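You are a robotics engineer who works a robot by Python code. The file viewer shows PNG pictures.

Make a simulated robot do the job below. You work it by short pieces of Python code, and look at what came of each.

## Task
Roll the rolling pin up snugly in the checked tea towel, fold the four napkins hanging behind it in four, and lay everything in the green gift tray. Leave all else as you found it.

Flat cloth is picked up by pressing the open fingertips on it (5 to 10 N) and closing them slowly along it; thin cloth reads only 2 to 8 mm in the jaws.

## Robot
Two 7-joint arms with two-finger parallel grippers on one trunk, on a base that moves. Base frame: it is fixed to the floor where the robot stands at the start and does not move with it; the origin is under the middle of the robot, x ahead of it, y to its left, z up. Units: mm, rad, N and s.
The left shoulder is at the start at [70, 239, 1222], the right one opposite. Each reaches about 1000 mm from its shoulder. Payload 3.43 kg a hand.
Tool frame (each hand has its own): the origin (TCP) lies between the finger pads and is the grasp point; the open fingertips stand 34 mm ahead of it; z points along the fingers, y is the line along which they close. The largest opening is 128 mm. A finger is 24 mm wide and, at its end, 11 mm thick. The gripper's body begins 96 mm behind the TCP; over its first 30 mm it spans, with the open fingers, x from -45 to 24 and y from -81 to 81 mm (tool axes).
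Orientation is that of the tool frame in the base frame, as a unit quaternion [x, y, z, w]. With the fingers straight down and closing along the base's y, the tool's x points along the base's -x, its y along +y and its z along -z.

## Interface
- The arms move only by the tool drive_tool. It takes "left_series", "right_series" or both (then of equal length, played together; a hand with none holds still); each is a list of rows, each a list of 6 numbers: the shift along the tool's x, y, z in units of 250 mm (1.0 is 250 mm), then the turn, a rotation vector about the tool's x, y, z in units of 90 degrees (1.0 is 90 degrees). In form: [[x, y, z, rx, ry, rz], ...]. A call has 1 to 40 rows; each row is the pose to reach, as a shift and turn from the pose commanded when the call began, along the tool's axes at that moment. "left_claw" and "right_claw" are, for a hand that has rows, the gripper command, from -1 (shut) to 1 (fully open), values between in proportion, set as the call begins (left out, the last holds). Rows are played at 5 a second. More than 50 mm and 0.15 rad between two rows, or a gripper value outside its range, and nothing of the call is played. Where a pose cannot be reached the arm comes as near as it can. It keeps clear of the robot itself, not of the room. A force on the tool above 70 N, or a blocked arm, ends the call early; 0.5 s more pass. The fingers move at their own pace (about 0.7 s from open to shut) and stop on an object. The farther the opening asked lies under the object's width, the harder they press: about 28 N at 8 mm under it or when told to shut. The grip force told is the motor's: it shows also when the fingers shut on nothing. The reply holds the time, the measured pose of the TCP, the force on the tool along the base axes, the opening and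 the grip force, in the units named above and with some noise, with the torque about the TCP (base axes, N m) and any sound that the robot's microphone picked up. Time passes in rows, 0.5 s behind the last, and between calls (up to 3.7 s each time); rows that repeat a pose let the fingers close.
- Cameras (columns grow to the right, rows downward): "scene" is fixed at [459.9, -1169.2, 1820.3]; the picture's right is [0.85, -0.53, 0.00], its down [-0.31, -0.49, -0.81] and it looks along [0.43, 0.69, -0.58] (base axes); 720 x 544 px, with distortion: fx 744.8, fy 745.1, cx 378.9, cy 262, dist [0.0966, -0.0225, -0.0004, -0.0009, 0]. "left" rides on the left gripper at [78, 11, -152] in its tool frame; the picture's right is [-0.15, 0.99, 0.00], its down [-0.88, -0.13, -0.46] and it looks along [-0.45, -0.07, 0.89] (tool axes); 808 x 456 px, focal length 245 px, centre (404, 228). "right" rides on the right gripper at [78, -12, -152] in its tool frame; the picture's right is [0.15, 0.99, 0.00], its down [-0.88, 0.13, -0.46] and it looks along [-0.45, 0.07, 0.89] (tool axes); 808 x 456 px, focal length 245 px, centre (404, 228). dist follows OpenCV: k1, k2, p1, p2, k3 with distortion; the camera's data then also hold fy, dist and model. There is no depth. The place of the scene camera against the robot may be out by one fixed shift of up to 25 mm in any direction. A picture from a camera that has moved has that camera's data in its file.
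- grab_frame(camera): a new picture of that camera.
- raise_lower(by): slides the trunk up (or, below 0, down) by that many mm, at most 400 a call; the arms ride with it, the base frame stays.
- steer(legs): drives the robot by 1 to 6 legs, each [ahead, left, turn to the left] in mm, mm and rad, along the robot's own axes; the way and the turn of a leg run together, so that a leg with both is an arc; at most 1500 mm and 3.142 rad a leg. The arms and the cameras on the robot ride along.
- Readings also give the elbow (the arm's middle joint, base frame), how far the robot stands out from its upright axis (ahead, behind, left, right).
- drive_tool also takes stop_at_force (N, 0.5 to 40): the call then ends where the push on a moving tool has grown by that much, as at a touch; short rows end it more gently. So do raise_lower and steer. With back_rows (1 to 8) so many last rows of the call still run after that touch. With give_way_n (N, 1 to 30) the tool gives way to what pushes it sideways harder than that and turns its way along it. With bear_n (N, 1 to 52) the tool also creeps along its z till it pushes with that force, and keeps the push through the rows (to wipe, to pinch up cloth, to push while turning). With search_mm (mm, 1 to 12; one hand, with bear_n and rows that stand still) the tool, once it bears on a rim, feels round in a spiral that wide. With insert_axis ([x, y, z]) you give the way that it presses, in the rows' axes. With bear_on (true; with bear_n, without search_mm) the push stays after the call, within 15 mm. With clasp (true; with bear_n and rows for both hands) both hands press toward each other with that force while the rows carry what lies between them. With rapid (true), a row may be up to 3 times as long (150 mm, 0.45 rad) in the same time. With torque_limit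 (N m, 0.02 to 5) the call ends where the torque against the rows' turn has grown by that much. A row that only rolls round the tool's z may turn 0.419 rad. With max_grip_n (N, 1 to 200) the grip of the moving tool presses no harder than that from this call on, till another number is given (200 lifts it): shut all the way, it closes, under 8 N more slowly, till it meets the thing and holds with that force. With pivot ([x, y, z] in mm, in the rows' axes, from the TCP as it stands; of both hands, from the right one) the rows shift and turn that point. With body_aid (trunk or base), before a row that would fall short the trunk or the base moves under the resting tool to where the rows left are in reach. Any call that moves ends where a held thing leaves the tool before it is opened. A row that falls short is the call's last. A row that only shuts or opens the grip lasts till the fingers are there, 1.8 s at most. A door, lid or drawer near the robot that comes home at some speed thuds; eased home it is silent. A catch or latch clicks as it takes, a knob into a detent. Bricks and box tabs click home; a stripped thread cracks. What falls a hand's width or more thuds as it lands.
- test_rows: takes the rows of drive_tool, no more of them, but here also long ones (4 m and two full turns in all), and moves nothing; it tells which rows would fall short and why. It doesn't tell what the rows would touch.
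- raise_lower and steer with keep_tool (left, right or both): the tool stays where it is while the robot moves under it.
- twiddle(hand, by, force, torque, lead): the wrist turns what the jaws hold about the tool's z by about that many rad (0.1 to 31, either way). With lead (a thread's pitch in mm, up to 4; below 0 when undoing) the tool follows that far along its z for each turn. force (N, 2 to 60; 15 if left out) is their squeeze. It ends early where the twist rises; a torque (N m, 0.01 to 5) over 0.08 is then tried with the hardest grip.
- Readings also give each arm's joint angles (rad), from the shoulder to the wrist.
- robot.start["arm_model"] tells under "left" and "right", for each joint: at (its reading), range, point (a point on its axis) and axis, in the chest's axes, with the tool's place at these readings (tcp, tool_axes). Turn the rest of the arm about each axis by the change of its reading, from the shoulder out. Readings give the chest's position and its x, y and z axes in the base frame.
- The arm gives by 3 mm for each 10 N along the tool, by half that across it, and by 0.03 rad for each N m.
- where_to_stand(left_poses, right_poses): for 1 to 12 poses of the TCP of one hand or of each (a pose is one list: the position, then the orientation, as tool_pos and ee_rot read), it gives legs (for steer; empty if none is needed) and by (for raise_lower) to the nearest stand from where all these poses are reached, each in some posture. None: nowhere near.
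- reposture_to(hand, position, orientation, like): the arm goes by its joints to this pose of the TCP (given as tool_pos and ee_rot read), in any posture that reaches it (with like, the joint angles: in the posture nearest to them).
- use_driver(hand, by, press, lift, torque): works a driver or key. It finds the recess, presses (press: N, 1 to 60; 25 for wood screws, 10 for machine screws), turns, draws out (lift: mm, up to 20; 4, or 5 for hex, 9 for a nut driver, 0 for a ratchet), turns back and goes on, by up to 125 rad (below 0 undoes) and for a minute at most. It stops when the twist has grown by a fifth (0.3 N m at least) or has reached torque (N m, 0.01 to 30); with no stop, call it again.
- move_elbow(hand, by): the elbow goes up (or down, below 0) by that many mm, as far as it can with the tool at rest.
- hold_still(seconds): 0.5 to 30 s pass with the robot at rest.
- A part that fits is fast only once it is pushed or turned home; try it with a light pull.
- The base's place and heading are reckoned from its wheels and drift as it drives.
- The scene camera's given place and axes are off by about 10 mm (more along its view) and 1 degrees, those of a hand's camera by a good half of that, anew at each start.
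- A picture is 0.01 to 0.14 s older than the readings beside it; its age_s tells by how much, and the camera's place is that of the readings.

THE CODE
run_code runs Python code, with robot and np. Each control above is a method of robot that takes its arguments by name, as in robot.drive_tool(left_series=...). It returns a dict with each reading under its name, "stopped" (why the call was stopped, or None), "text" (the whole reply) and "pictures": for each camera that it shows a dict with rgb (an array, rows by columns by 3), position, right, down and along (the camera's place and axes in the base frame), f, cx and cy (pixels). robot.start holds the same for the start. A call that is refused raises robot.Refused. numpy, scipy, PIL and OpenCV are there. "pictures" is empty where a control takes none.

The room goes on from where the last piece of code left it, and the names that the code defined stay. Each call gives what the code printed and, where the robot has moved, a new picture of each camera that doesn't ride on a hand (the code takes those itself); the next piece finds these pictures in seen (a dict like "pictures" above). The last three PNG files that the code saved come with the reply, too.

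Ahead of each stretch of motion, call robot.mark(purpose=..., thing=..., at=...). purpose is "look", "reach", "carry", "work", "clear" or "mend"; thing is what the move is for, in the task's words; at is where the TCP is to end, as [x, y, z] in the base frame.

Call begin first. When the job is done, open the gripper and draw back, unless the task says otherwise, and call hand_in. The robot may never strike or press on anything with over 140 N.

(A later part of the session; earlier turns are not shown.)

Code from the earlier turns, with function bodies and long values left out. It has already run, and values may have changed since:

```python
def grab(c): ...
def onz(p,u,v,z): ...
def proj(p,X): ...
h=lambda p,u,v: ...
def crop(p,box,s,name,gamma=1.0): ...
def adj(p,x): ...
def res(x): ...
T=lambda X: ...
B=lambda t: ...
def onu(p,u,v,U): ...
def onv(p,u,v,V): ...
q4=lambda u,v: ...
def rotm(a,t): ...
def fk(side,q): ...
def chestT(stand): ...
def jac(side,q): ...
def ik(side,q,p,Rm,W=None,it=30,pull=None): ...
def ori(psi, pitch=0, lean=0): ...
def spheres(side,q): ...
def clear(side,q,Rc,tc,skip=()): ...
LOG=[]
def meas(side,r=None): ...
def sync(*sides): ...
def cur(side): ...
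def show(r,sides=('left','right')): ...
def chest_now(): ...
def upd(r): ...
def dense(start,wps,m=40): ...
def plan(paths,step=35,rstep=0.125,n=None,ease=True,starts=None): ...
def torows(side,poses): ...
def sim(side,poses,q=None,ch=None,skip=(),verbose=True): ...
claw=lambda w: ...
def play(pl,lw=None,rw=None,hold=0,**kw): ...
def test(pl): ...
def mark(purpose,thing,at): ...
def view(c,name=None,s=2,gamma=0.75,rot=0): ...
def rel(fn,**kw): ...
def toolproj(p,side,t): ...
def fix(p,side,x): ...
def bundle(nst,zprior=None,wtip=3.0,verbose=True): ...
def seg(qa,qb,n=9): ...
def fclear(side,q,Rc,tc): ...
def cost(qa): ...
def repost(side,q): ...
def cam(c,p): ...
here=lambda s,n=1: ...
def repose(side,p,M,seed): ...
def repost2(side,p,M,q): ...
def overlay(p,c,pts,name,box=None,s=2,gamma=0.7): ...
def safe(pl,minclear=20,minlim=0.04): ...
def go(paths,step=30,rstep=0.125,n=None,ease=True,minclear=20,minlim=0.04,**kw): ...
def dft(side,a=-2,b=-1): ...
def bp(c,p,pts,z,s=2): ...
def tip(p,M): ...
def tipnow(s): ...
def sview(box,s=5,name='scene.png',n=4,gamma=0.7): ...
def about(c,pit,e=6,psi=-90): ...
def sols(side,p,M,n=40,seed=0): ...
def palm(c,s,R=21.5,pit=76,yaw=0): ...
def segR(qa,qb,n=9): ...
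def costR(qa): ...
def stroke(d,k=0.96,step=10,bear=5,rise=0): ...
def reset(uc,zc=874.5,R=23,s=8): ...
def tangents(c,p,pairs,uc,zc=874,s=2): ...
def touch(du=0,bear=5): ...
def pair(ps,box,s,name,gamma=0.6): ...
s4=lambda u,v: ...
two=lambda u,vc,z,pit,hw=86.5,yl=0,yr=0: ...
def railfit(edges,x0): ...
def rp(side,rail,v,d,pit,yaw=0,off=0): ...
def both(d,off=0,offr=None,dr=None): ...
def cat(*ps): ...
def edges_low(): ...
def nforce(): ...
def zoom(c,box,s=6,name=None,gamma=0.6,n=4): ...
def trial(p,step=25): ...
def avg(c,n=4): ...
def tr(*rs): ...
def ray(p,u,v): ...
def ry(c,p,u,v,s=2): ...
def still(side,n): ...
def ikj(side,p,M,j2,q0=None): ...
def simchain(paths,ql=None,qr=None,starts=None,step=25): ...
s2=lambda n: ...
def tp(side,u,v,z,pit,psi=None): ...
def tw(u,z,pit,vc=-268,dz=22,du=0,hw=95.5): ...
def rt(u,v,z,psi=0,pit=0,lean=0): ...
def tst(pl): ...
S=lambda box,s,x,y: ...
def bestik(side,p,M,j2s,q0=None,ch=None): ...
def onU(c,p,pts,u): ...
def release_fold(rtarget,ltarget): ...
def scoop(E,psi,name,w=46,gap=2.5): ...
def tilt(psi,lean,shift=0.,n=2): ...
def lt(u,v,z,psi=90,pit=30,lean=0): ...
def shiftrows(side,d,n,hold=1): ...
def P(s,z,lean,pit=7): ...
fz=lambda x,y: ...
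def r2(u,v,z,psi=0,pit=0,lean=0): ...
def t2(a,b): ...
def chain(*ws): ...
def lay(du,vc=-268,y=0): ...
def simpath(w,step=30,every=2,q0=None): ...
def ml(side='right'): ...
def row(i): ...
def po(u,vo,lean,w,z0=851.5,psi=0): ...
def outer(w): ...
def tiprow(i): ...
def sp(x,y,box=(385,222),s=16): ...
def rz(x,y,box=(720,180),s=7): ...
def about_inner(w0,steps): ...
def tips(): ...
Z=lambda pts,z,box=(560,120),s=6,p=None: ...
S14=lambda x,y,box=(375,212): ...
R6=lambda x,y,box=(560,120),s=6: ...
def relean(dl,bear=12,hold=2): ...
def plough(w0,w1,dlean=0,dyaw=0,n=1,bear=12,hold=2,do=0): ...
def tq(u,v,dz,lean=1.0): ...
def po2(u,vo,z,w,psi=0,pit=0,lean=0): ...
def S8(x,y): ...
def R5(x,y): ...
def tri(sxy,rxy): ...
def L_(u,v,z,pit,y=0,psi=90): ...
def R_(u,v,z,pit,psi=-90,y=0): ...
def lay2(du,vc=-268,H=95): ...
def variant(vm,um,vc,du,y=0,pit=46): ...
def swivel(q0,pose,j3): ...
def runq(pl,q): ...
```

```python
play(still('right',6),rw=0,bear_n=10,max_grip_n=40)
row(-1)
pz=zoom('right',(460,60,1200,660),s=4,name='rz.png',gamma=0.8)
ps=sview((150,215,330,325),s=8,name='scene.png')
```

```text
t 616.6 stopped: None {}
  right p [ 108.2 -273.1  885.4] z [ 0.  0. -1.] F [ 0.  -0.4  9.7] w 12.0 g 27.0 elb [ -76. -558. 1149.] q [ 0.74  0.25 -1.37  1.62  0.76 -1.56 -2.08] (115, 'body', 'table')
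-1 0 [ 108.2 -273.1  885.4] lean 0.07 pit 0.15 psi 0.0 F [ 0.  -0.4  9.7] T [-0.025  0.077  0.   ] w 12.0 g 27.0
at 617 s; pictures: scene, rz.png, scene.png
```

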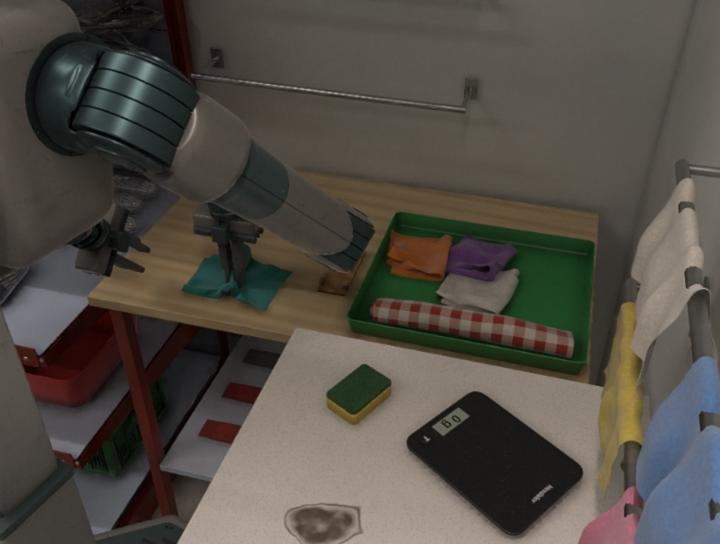

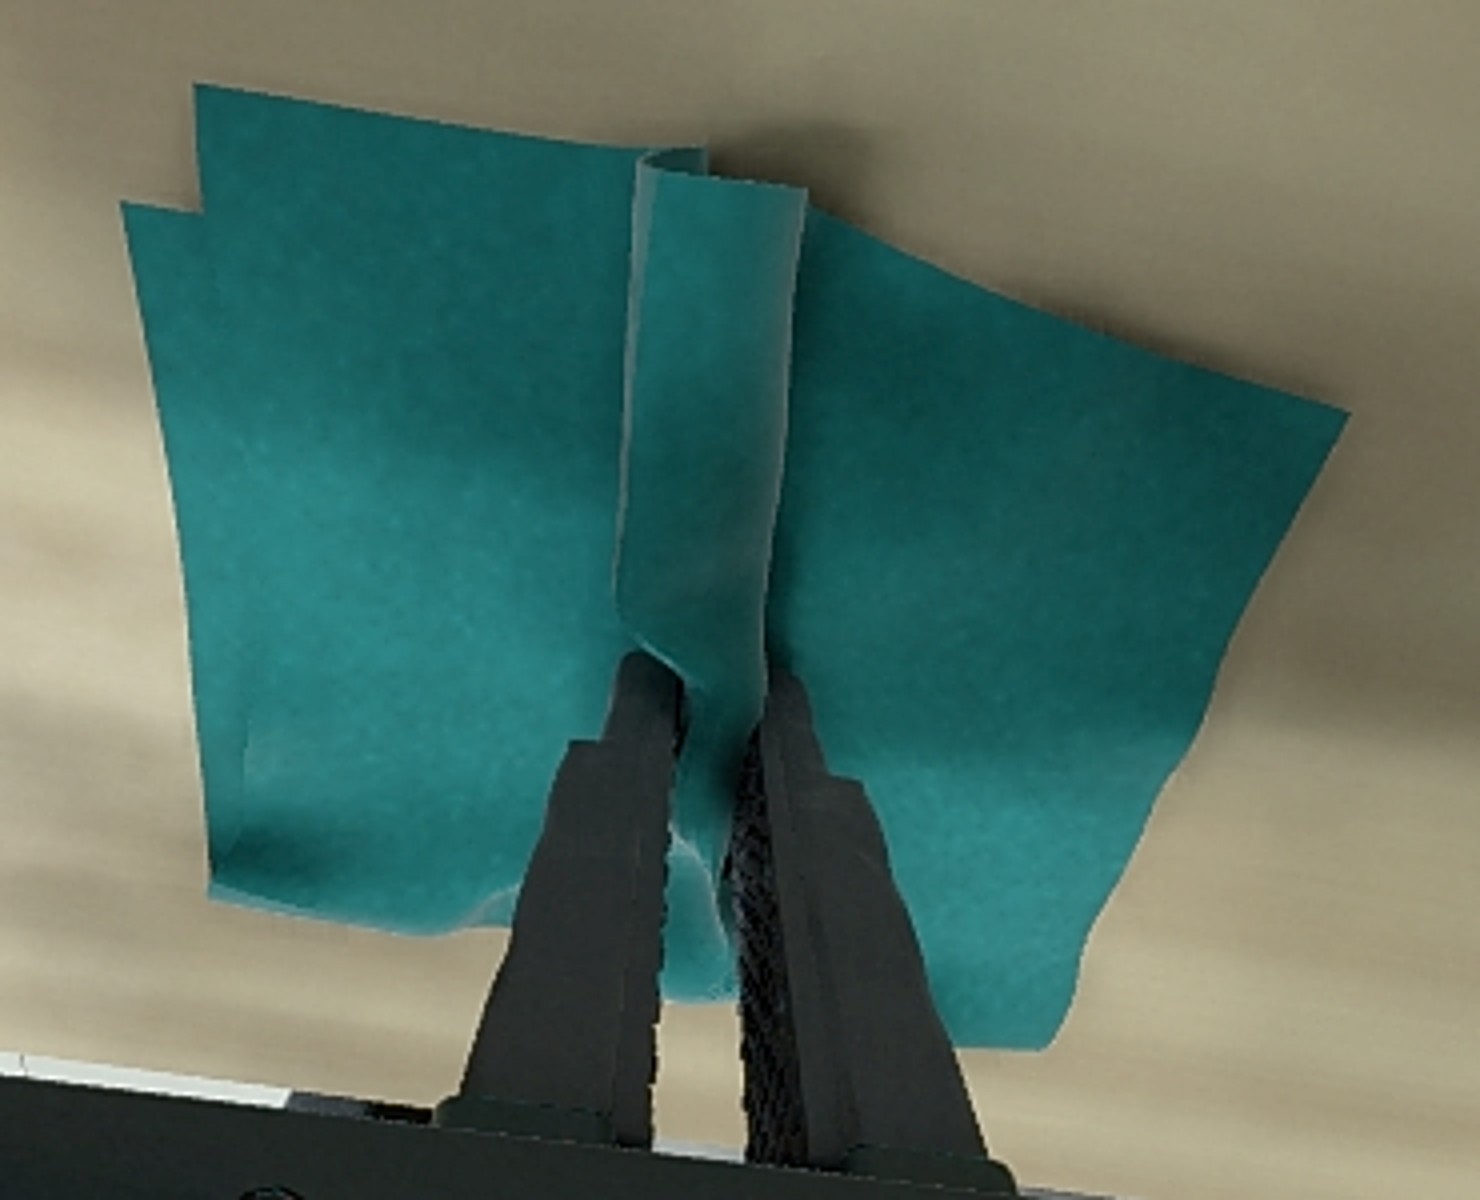

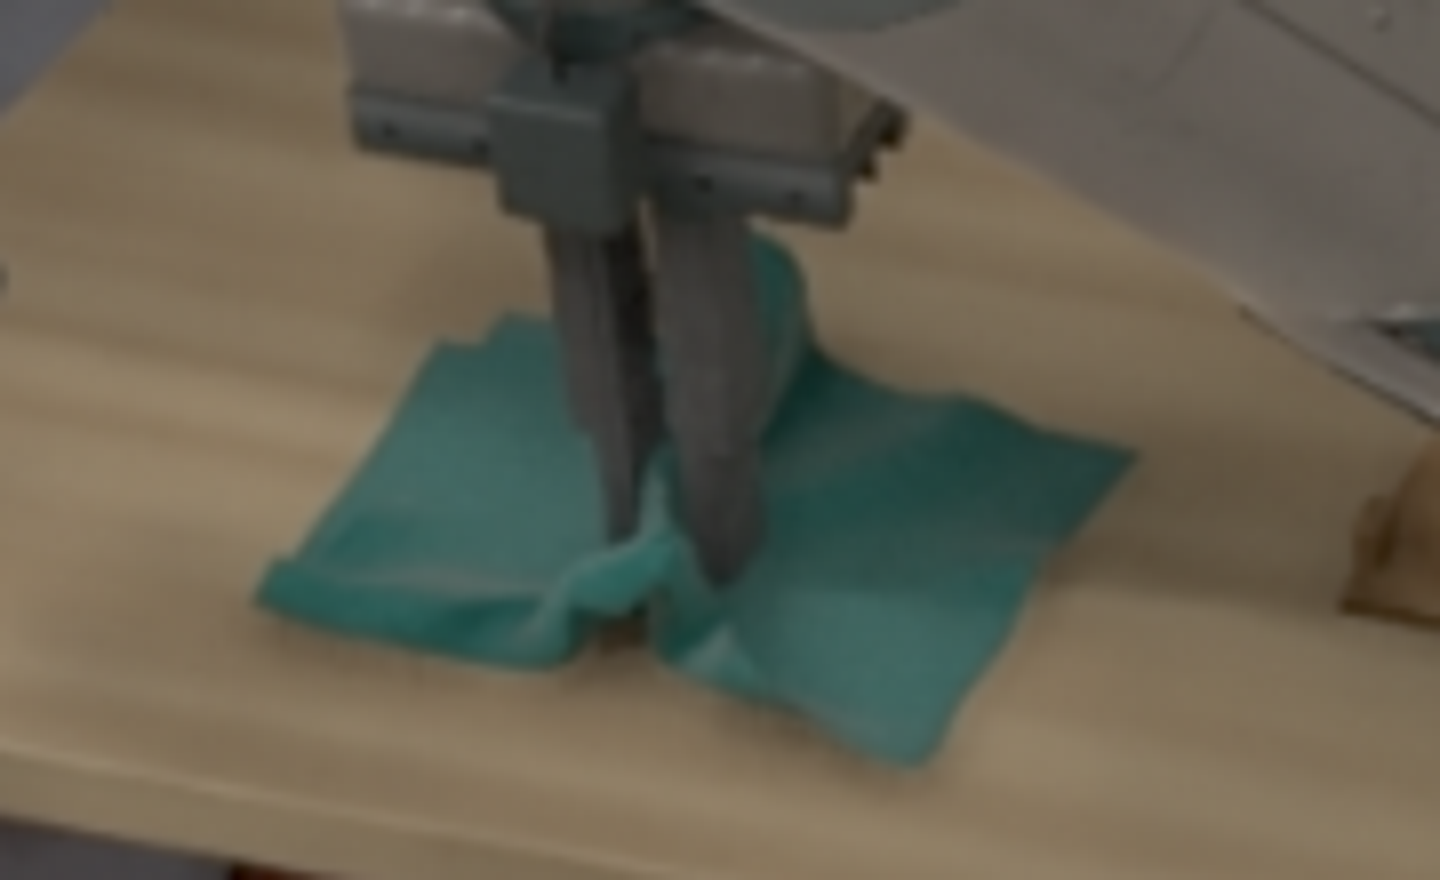

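```python
mark('work','teal napkin',rt(120,-300,975)[0])
go({'right':[rt(108,-273,900),rt(110,-278,945),rt(120,-300,980)]},step=16,minclear=0)
pz=zoom('right',(460,60,1200,660),s=4,name='rz.png',gamma=0.8)
ps=sview((150,170,330,325),s=7,name='scene.png')
pl_=view('left','l.png')
```

```text
sim right 10 q [ 0.87  0.3  -1.26  1.83  0.94 -1.78 -2.02] elb [ -47. -589. 1198.] err 0.0 lim 0.22 (121, 'body', 'table')
t 619.1 stopped: None {}
  right p [ 119.8 -301.7 1010.1] z [-0.01  0.   -1.  ] F [ 0.  -0.6 -0.5] w 11.8 g 26.0 elb [ -43. -596. 1201.] q [ 0.89  0.32 -1.29  1.85  0.96 -1.76 -1.99] (230, 'up', 'counter')
at 620 s; pictures: scene, rz.png, scene.png, l.png
```

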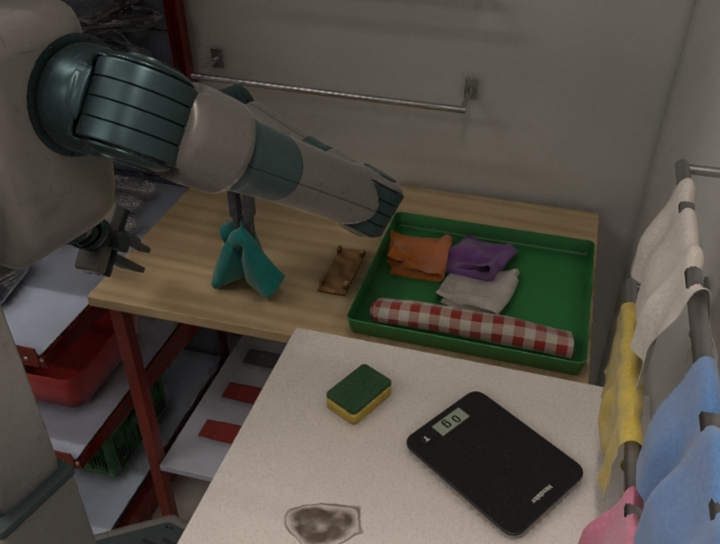

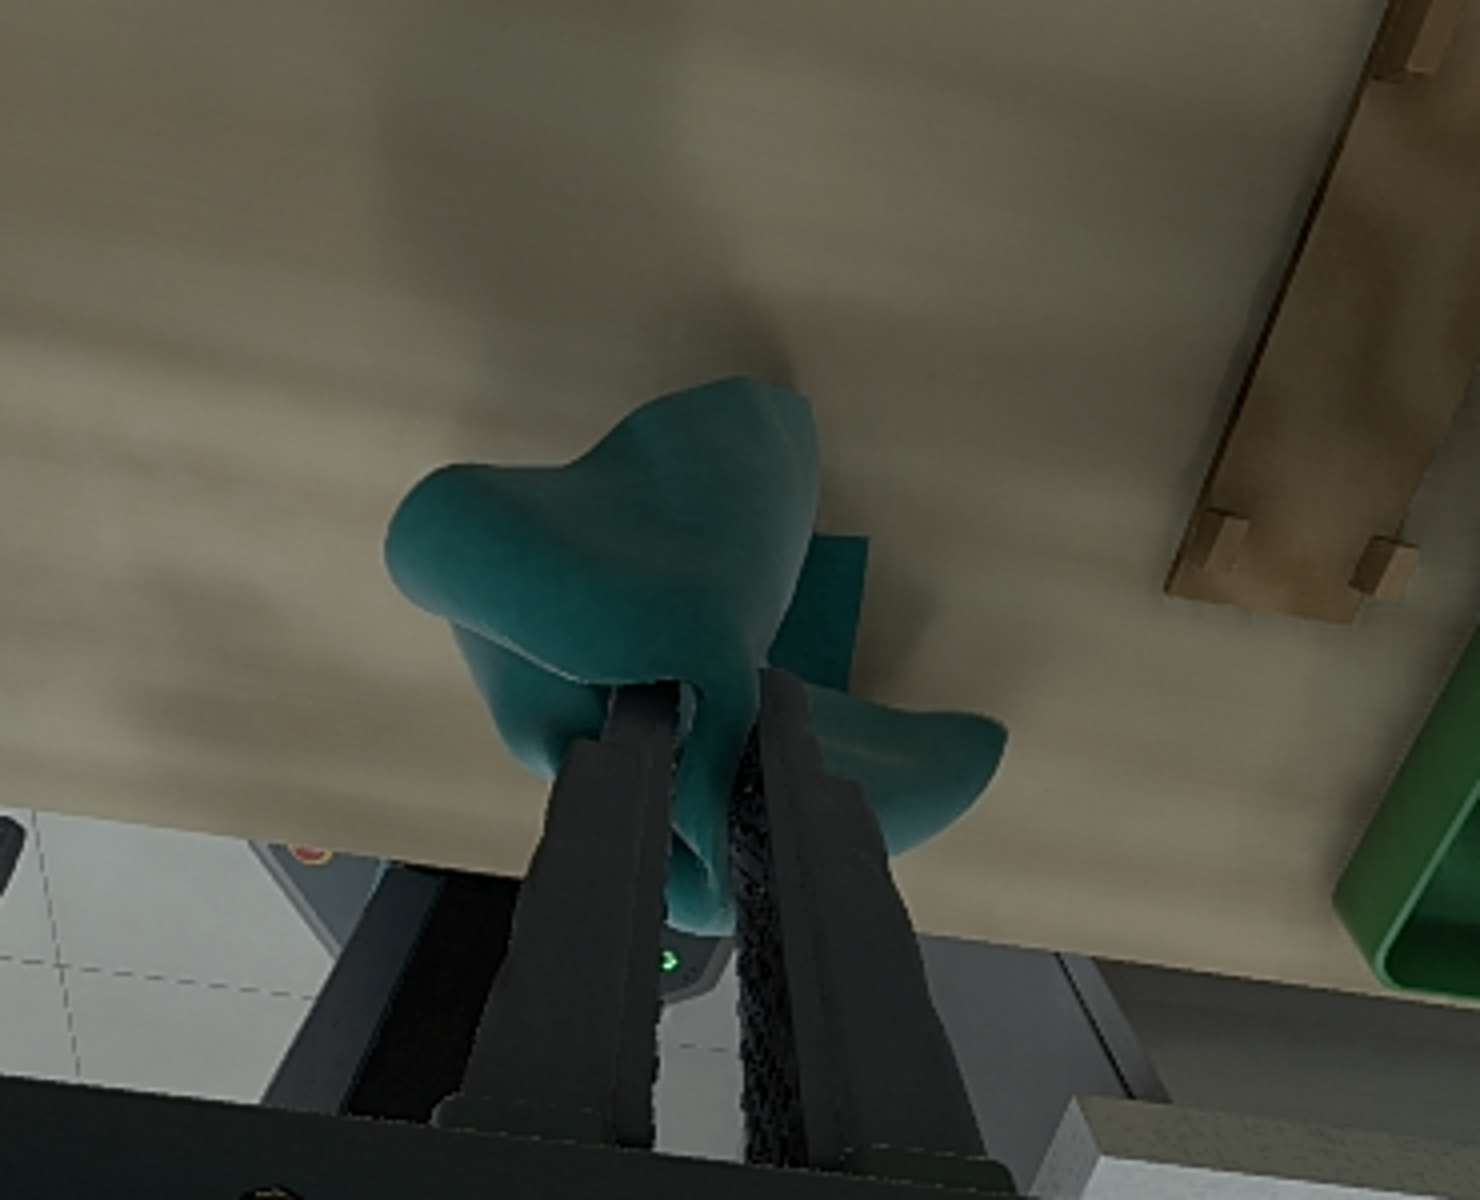

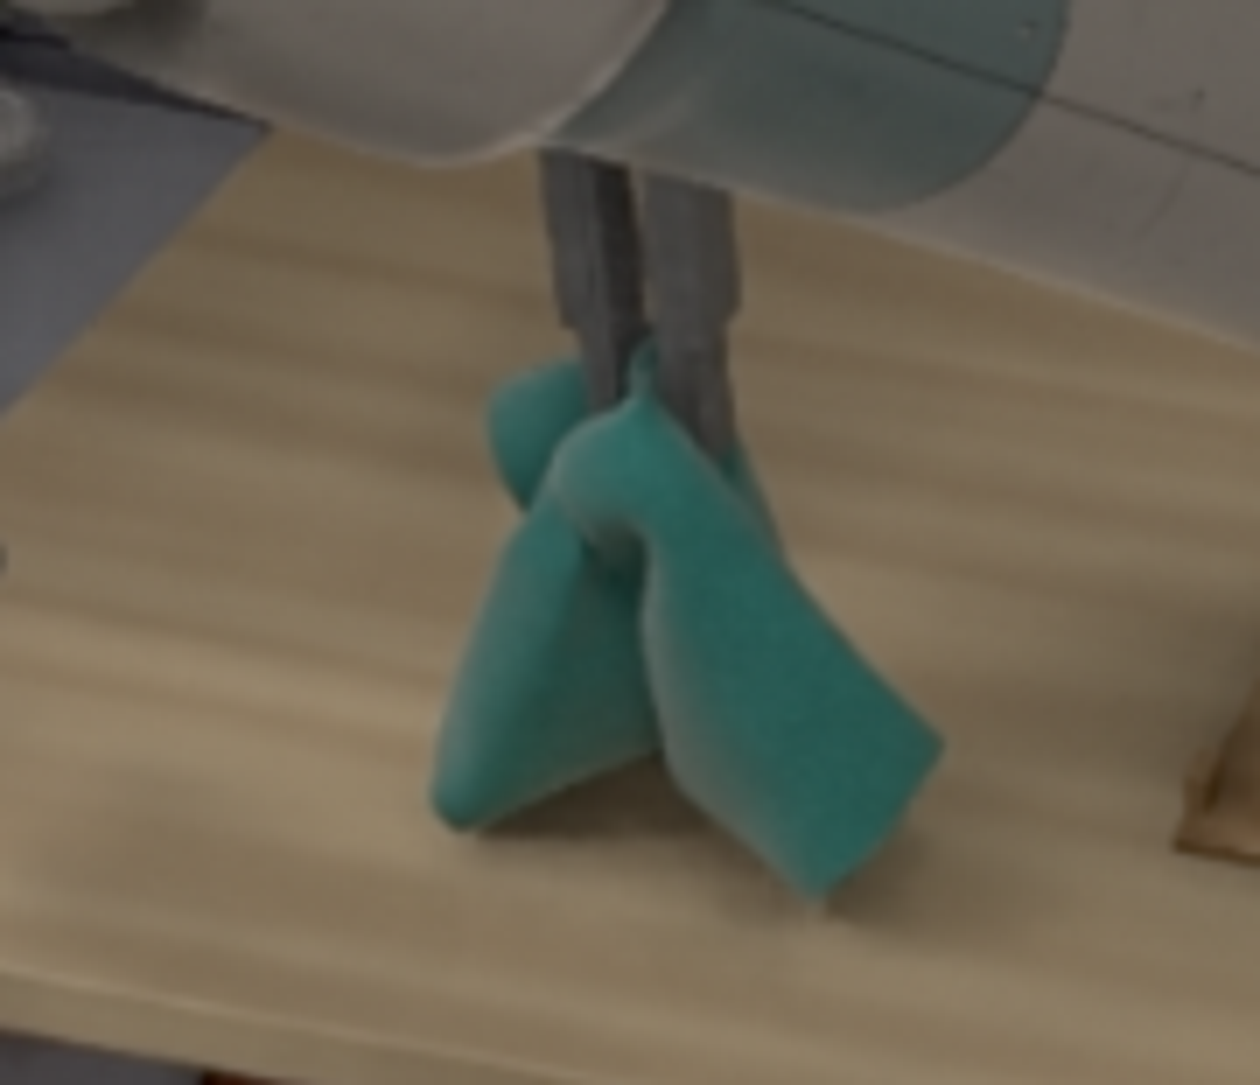

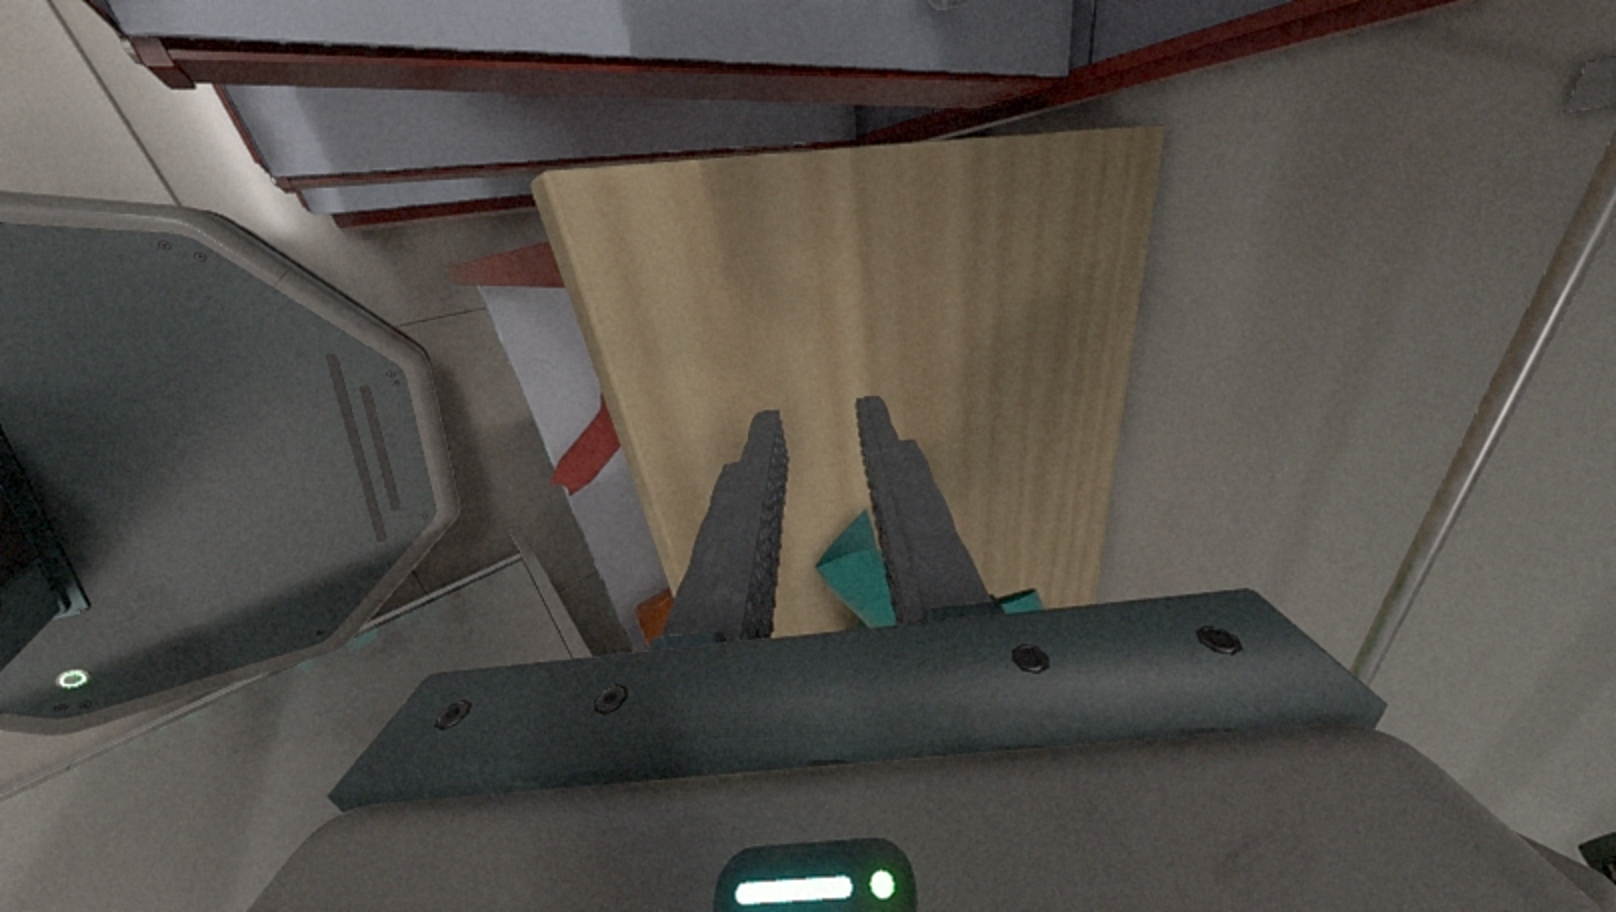

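```python
sync('right')
for L in (45,55):
    w={'right':[rt(130,-225,975,0,0,L),rt(130,-255,935,0,0,L),rt(130,-305,895,0,0,L),rt(130,-350,875,0,0,L),rt(130,-405,870,0,0,L),rt(160,-480,990,0,0,L),rt(170,-590,960,0,0,L),rt(170,-650,875,0,0,L)]}
    for k in (1,5,8):
        print(L,k);safe(plan({'right':w['right'][:k]},step=40))
```

```text
45 1
 sim right 8 q [ 0.62  0.43 -0.99  1.71  1.35 -1.19 -2.48] elb [-134. -625. 1143.] err 0.0 lim 0.29 (157, 'body', 'table')
45 5
 sim right 13 q [ 0.54  0.58 -0.89  1.34  1.6  -1.21 -3.  ] elb [-186. -676. 1150.] err 11.5 lim 0.0 (11, 'body', 'tray')
right hand would fall short: row 13 (row 13: joint 7 at its end (1 is at the shoulder); short by 18.0 mm and 0.0 rad; another posture of the arm reaches the last pose; with body_aid the robot looks for a place from which the rows are in reach)
45 8
 sim right 22 q [ 0.94  0.43 -0.69  0.14  1.54 -1.6  -3.  ] elb [ -52. -651. 1243.] err 183.9 lim 0.0 (13, 'body', 'tray')
right hand would fall short: row 12, 13, 17, 18, 19, 20, 21, 22 (row 12: joint 7 at its end (1 is at the shoulder); short by 5.0 mm and 0.0 rad; another posture of the arm reaches the last pose; with body_aid the robot looks for a place from which the rows are in reach)
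55 1
 sim right 9 q [ 0.56  0.44 -0.93  1.63  1.53 -1.12 -2.69] elb [-157. -626. 1130.] err 0.0 lim 0.3 (131, 'body', 'table')
55 5
 sim right 15 q [ 0.43  0.45 -0.57  1.18  1.58 -1.41 -3.  ] elb [-197. -629. 1112.] err 50.5 lim 0.0 (-13, 'body', 'tray')
right hand would fall short: row 12, 13, 14, 15 (row 12: joint 7 at its end (1 is at the shoulder); short by 13.0 mm and 0.0 rad; another posture of the arm reaches the last pose; with body_aid the robot looks for a place from which the rows are in reach)
55 8
 sim right 24 q [ 0.9   0.45 -0.54  0.21  1.5  -1.73 -3.  ] elb [ -63. -661. 1238.] err 213.7 lim 0.0 (-12, 'body', 'tray')
right hand would fall short: row 12, 13, 14, 15, 16, 17, 18, 19, 20, 21, 22, 23, 24 (row 12: joint 7 at its end (1 is at the shoulder); short by 25.0 mm and 0.0 rad; the last pose is in reach with the trunk moved by -100.0 mm; with body_aid the robot looks for a place from which the rows are in reach)
at 620 s; pictures: scene
```

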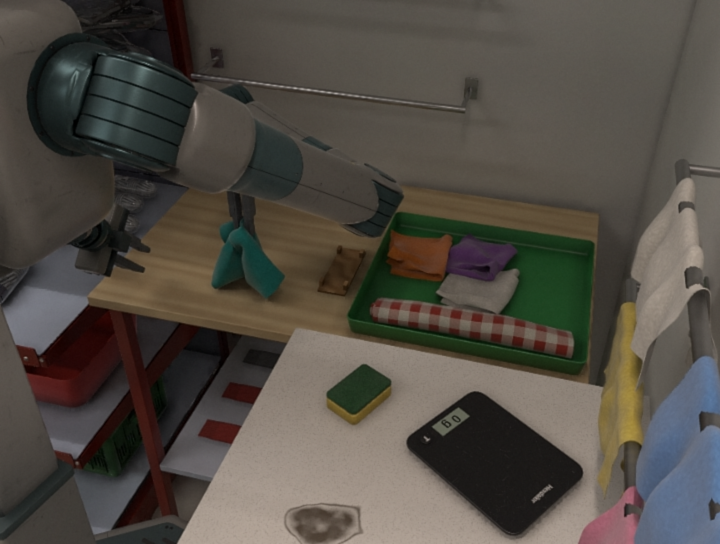

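```python
w={'right':[rt(215,-300,985,-40,25),rt(325,-290,975,-90,50)]}
go(w,step=30,minclear=15)
pR=view('right','r.png')
ps=sview((200,100,400,280),s=6,name='scene.png')
pl_=zoom('left',(760,300,1260,660),s=5,name='lz.png',gamma=0.8)
```

```text
sim right 16 q [ 0.5   0.15 -0.94  1.65 -0.1  -1.18 -0.76] elb [-134. -508. 1093.] err 0.0 lim 0.26 (120, 'up', 'counter')
t 624.2 stopped: None {}
  right p [ 298.9 -289.1  996.9] z [ 0.77 -0.   -0.64] F [-0.6 -1.4  0.1] w 2.2 g 7.7 elb [-132. -513. 1093.] q [ 0.51  0.16 -0.96  1.67 -0.1  -1.19 -0.75] (121, 'up', 'counter')
at 624 s; pictures: scene, r.png, scene.png, lz.png
```

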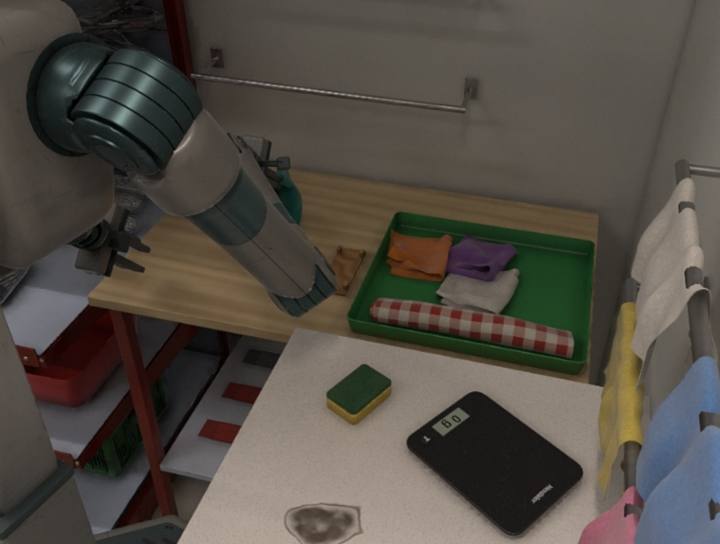

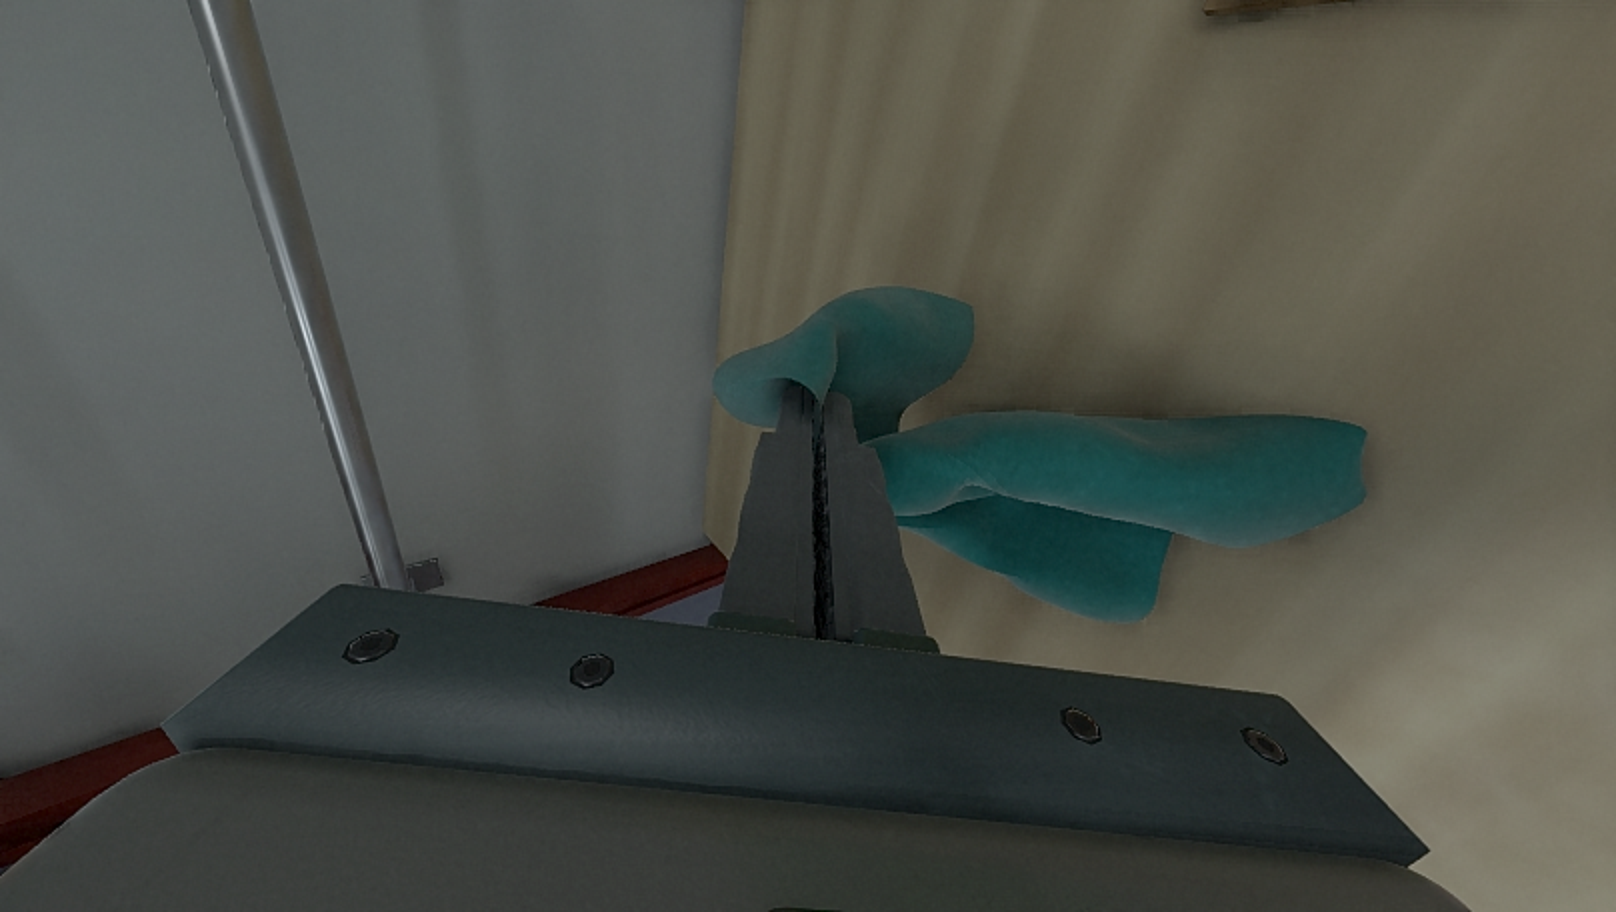

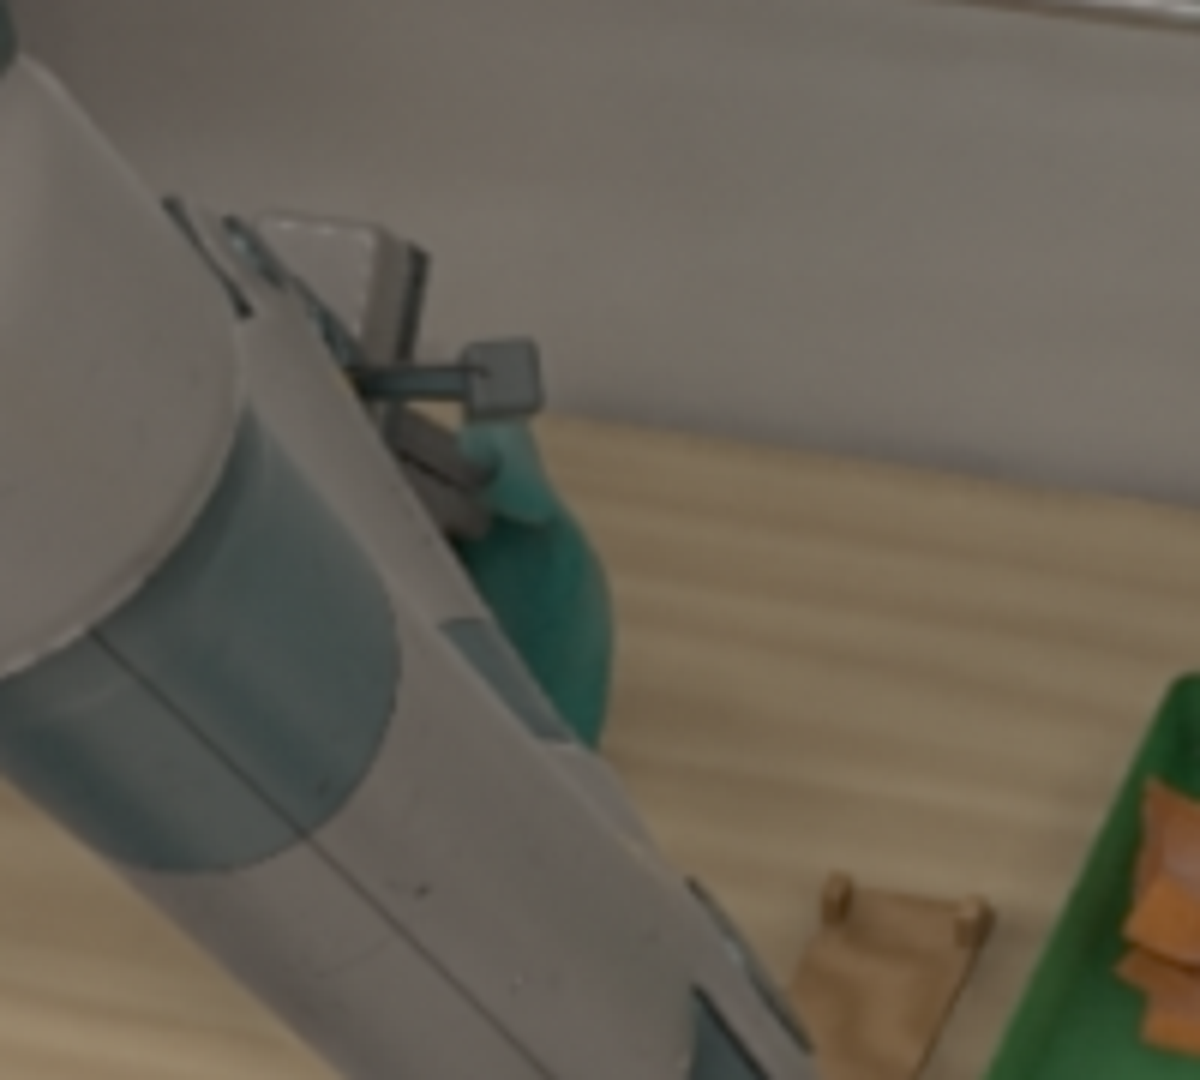

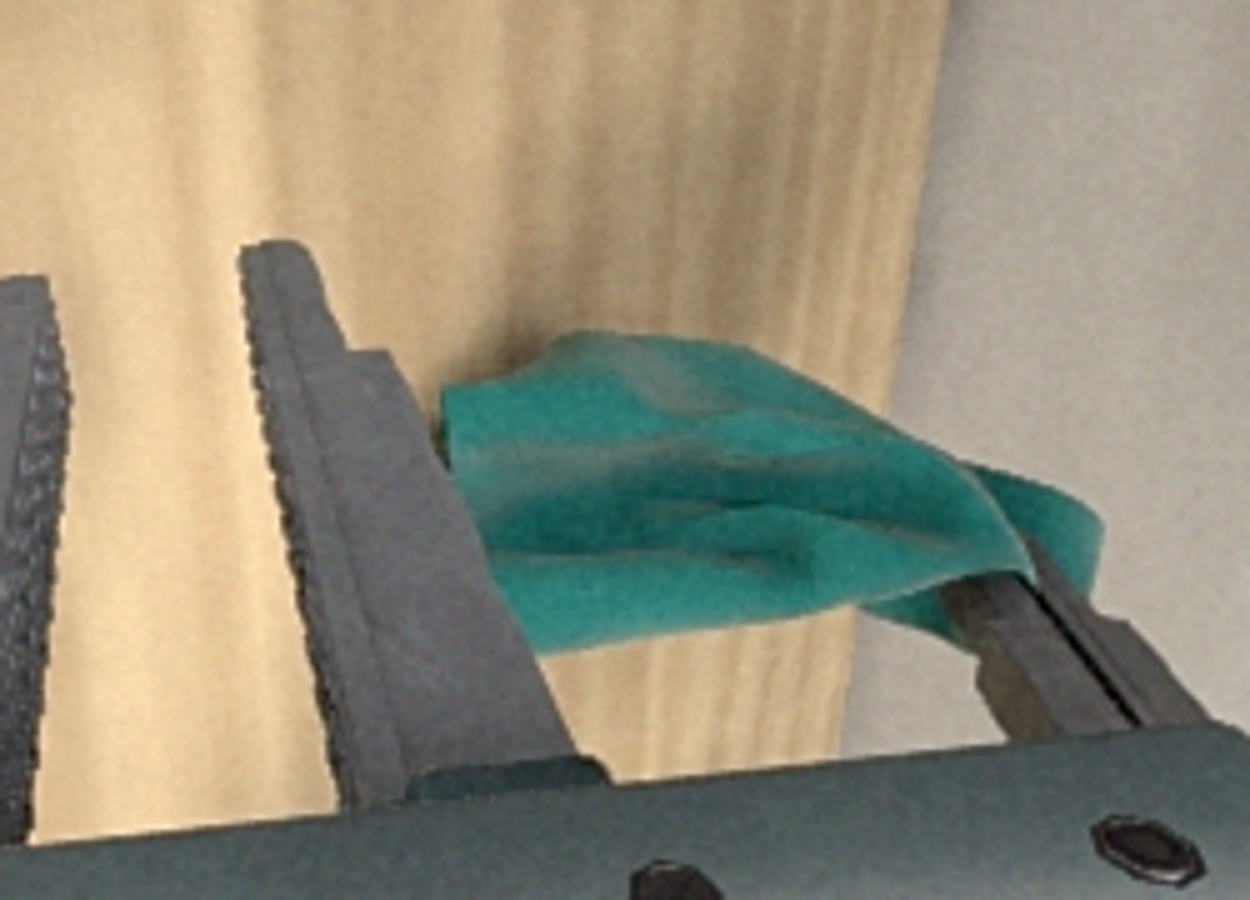

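```python
pz=zoom('right',(660,240,1420,660),s=4,name='rz.png',gamma=0.6)
pl_=view('left','l.png')
print(bp('right',pR,[(1366,430),(1365,497),(1240,547),(1172,535),(1150,615),(1010,575)],852))
print(LOG[-1]['text'][:400])
```

```text
[[ 189.3 -326.   852. ]
 [ 179.2 -305.3  852. ]
 [ 198.4 -270.1  852. ]
 [ 219.3 -261.7  852. ]
 [ 210.6 -222.   852. ]
 [ 273.1 -197.   852. ]]
clock: 624.2
left_tool_pos: [680.0, 90.0, 951.7]
left_ee_rot: [0.378, 0.86, 0.314, 0.139]
left_contact_force: [-0.9, -1.3, -0.6]
left_ft_torque: [0.24, -0.19, 0.04]
left_width: 29.8
left_grasp_force: 0.1
left_joint angles: [-0.375, 0.209, -0.621, 2.327, -0.574, -1.415, -0.761]
left_elbow: [239.0, 26.0, 1054.0]
right_tool_pos: [1005.5, 141.1, 996.9]
right_ee_rot: [0.83, -0.363, 0.171, -0.386]
right
at 624 s; pictures: rz.png, l.png
```

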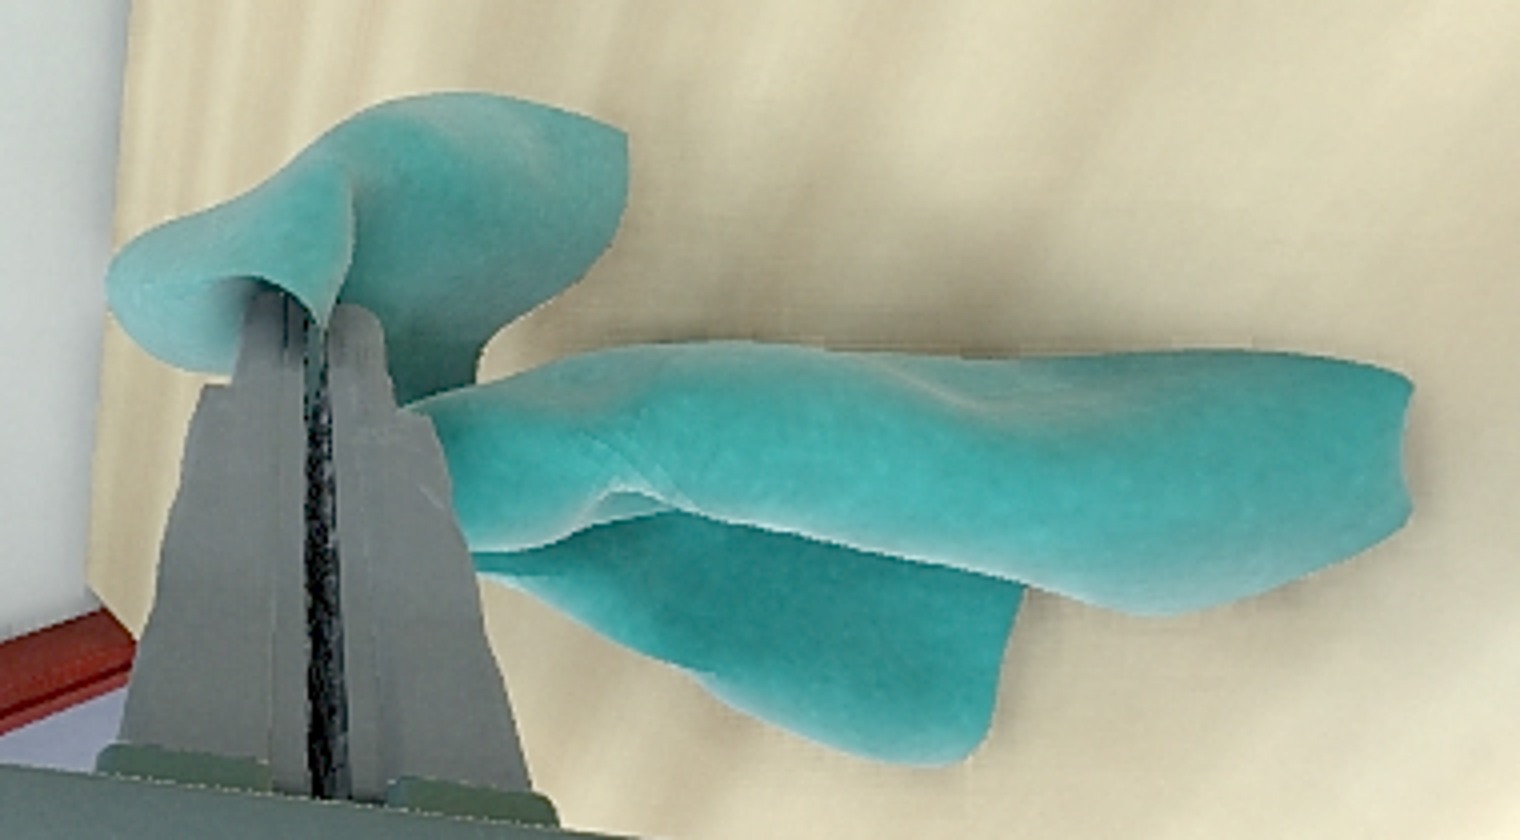

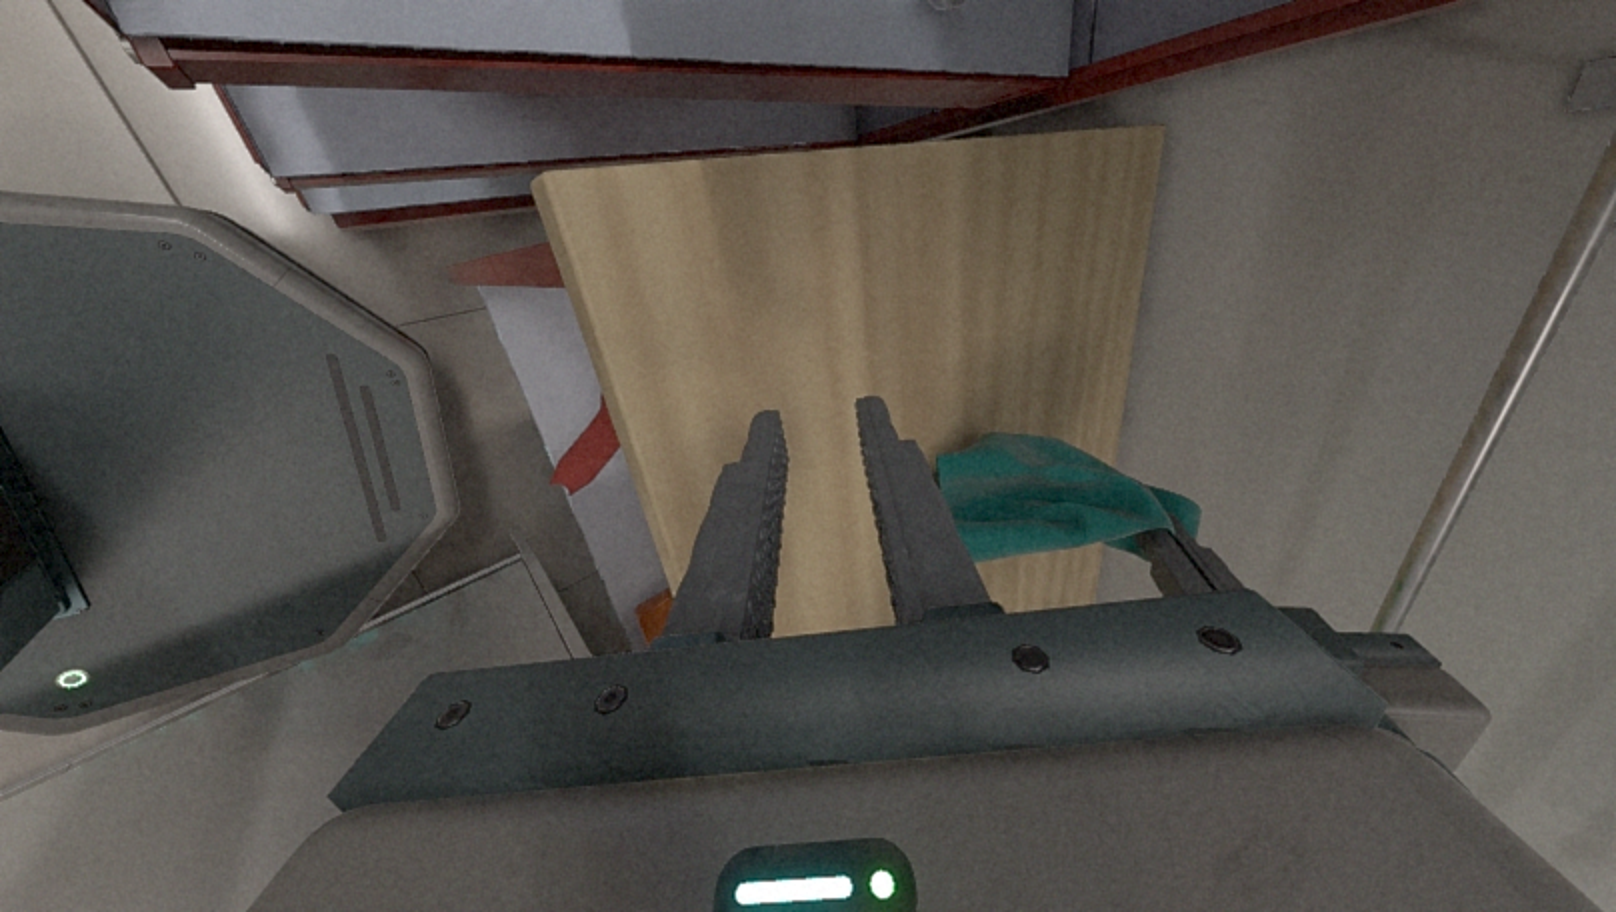

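```python
print(tr(ry('right',pR,660+630/2,240+490/2),ry('left',pl_,1052,505)))
for A in [(0,10),(-15,10),(-30,5)]:
    w={'right':[r2(335,-310,975,-45+A[0]/2,20,15),r2(340,-330,940,*A),r2(340,-230,870,*A),r2(340,-330,858,*A),r2(270,-290,858,*A)]}
    print(A);safe(plan(w,step=30))
```

```text
(array([ 279.9, -269.8,  917.5]), [0.7, 0.7])
(0, 10)
 sim right 25 q [ 0.9   0.13 -1.38  1.2   0.78 -1.3  -2.28] elb [ -17. -517. 1196.] err 0.0 lim 0.29 (116, 'body', 'table')
(-15, 10)
 sim right 24 q [ 0.86  0.09 -1.3   1.18  0.69 -1.37 -2.05] elb [ -22. -501. 1184.] err 0.0 lim 0.24 (116, 'body', 'table')
(-30, 5)
 sim right 23 q [ 0.84  0.03 -1.18  1.07  0.69 -1.45 -1.91] elb [ -20. -476. 1181.] err 0.0 lim 0.13 (119, 'body', 'table')
at 624 s; pictures: scene
```

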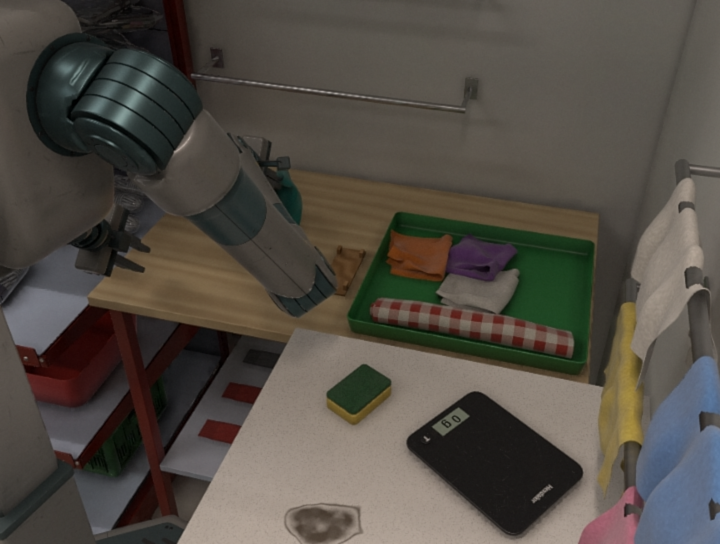

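```python
mark('mend','teal napkin',r2(340,-290,858,0,10)[0])
w={'right':[r2(335,-305,980,-45,20,15),r2(345,-320,975,0,10)]}
go(w,step=30,rstep=0.11)
pR=view('right','r.png')
pl_=zoom('left',(760,300,1260,660),s=5,name='lz.png',gamma=0.8)
```

```text
sim right 17 q [ 1.08  0.11 -1.28  1.12  0.92 -1.42 -2.41] elb [  27. -520. 1264.] err 0.0 lim 0.51 (128, 'up', 'counter')
t 628.3 stopped: None {}
  right p [ 338.6 -318.5 1008.6] z [ 0.18 -0.   -0.98] F [-0.1 -1.   0. ] w 2.2 g 8.2 elb [  27. -526. 1262.] q [ 1.08  0.12 -1.28  1.16  0.91 -1.43 -2.39] (79, 'cam', 'napk')
at 628 s; pictures: scene, r.png, lz.png
```

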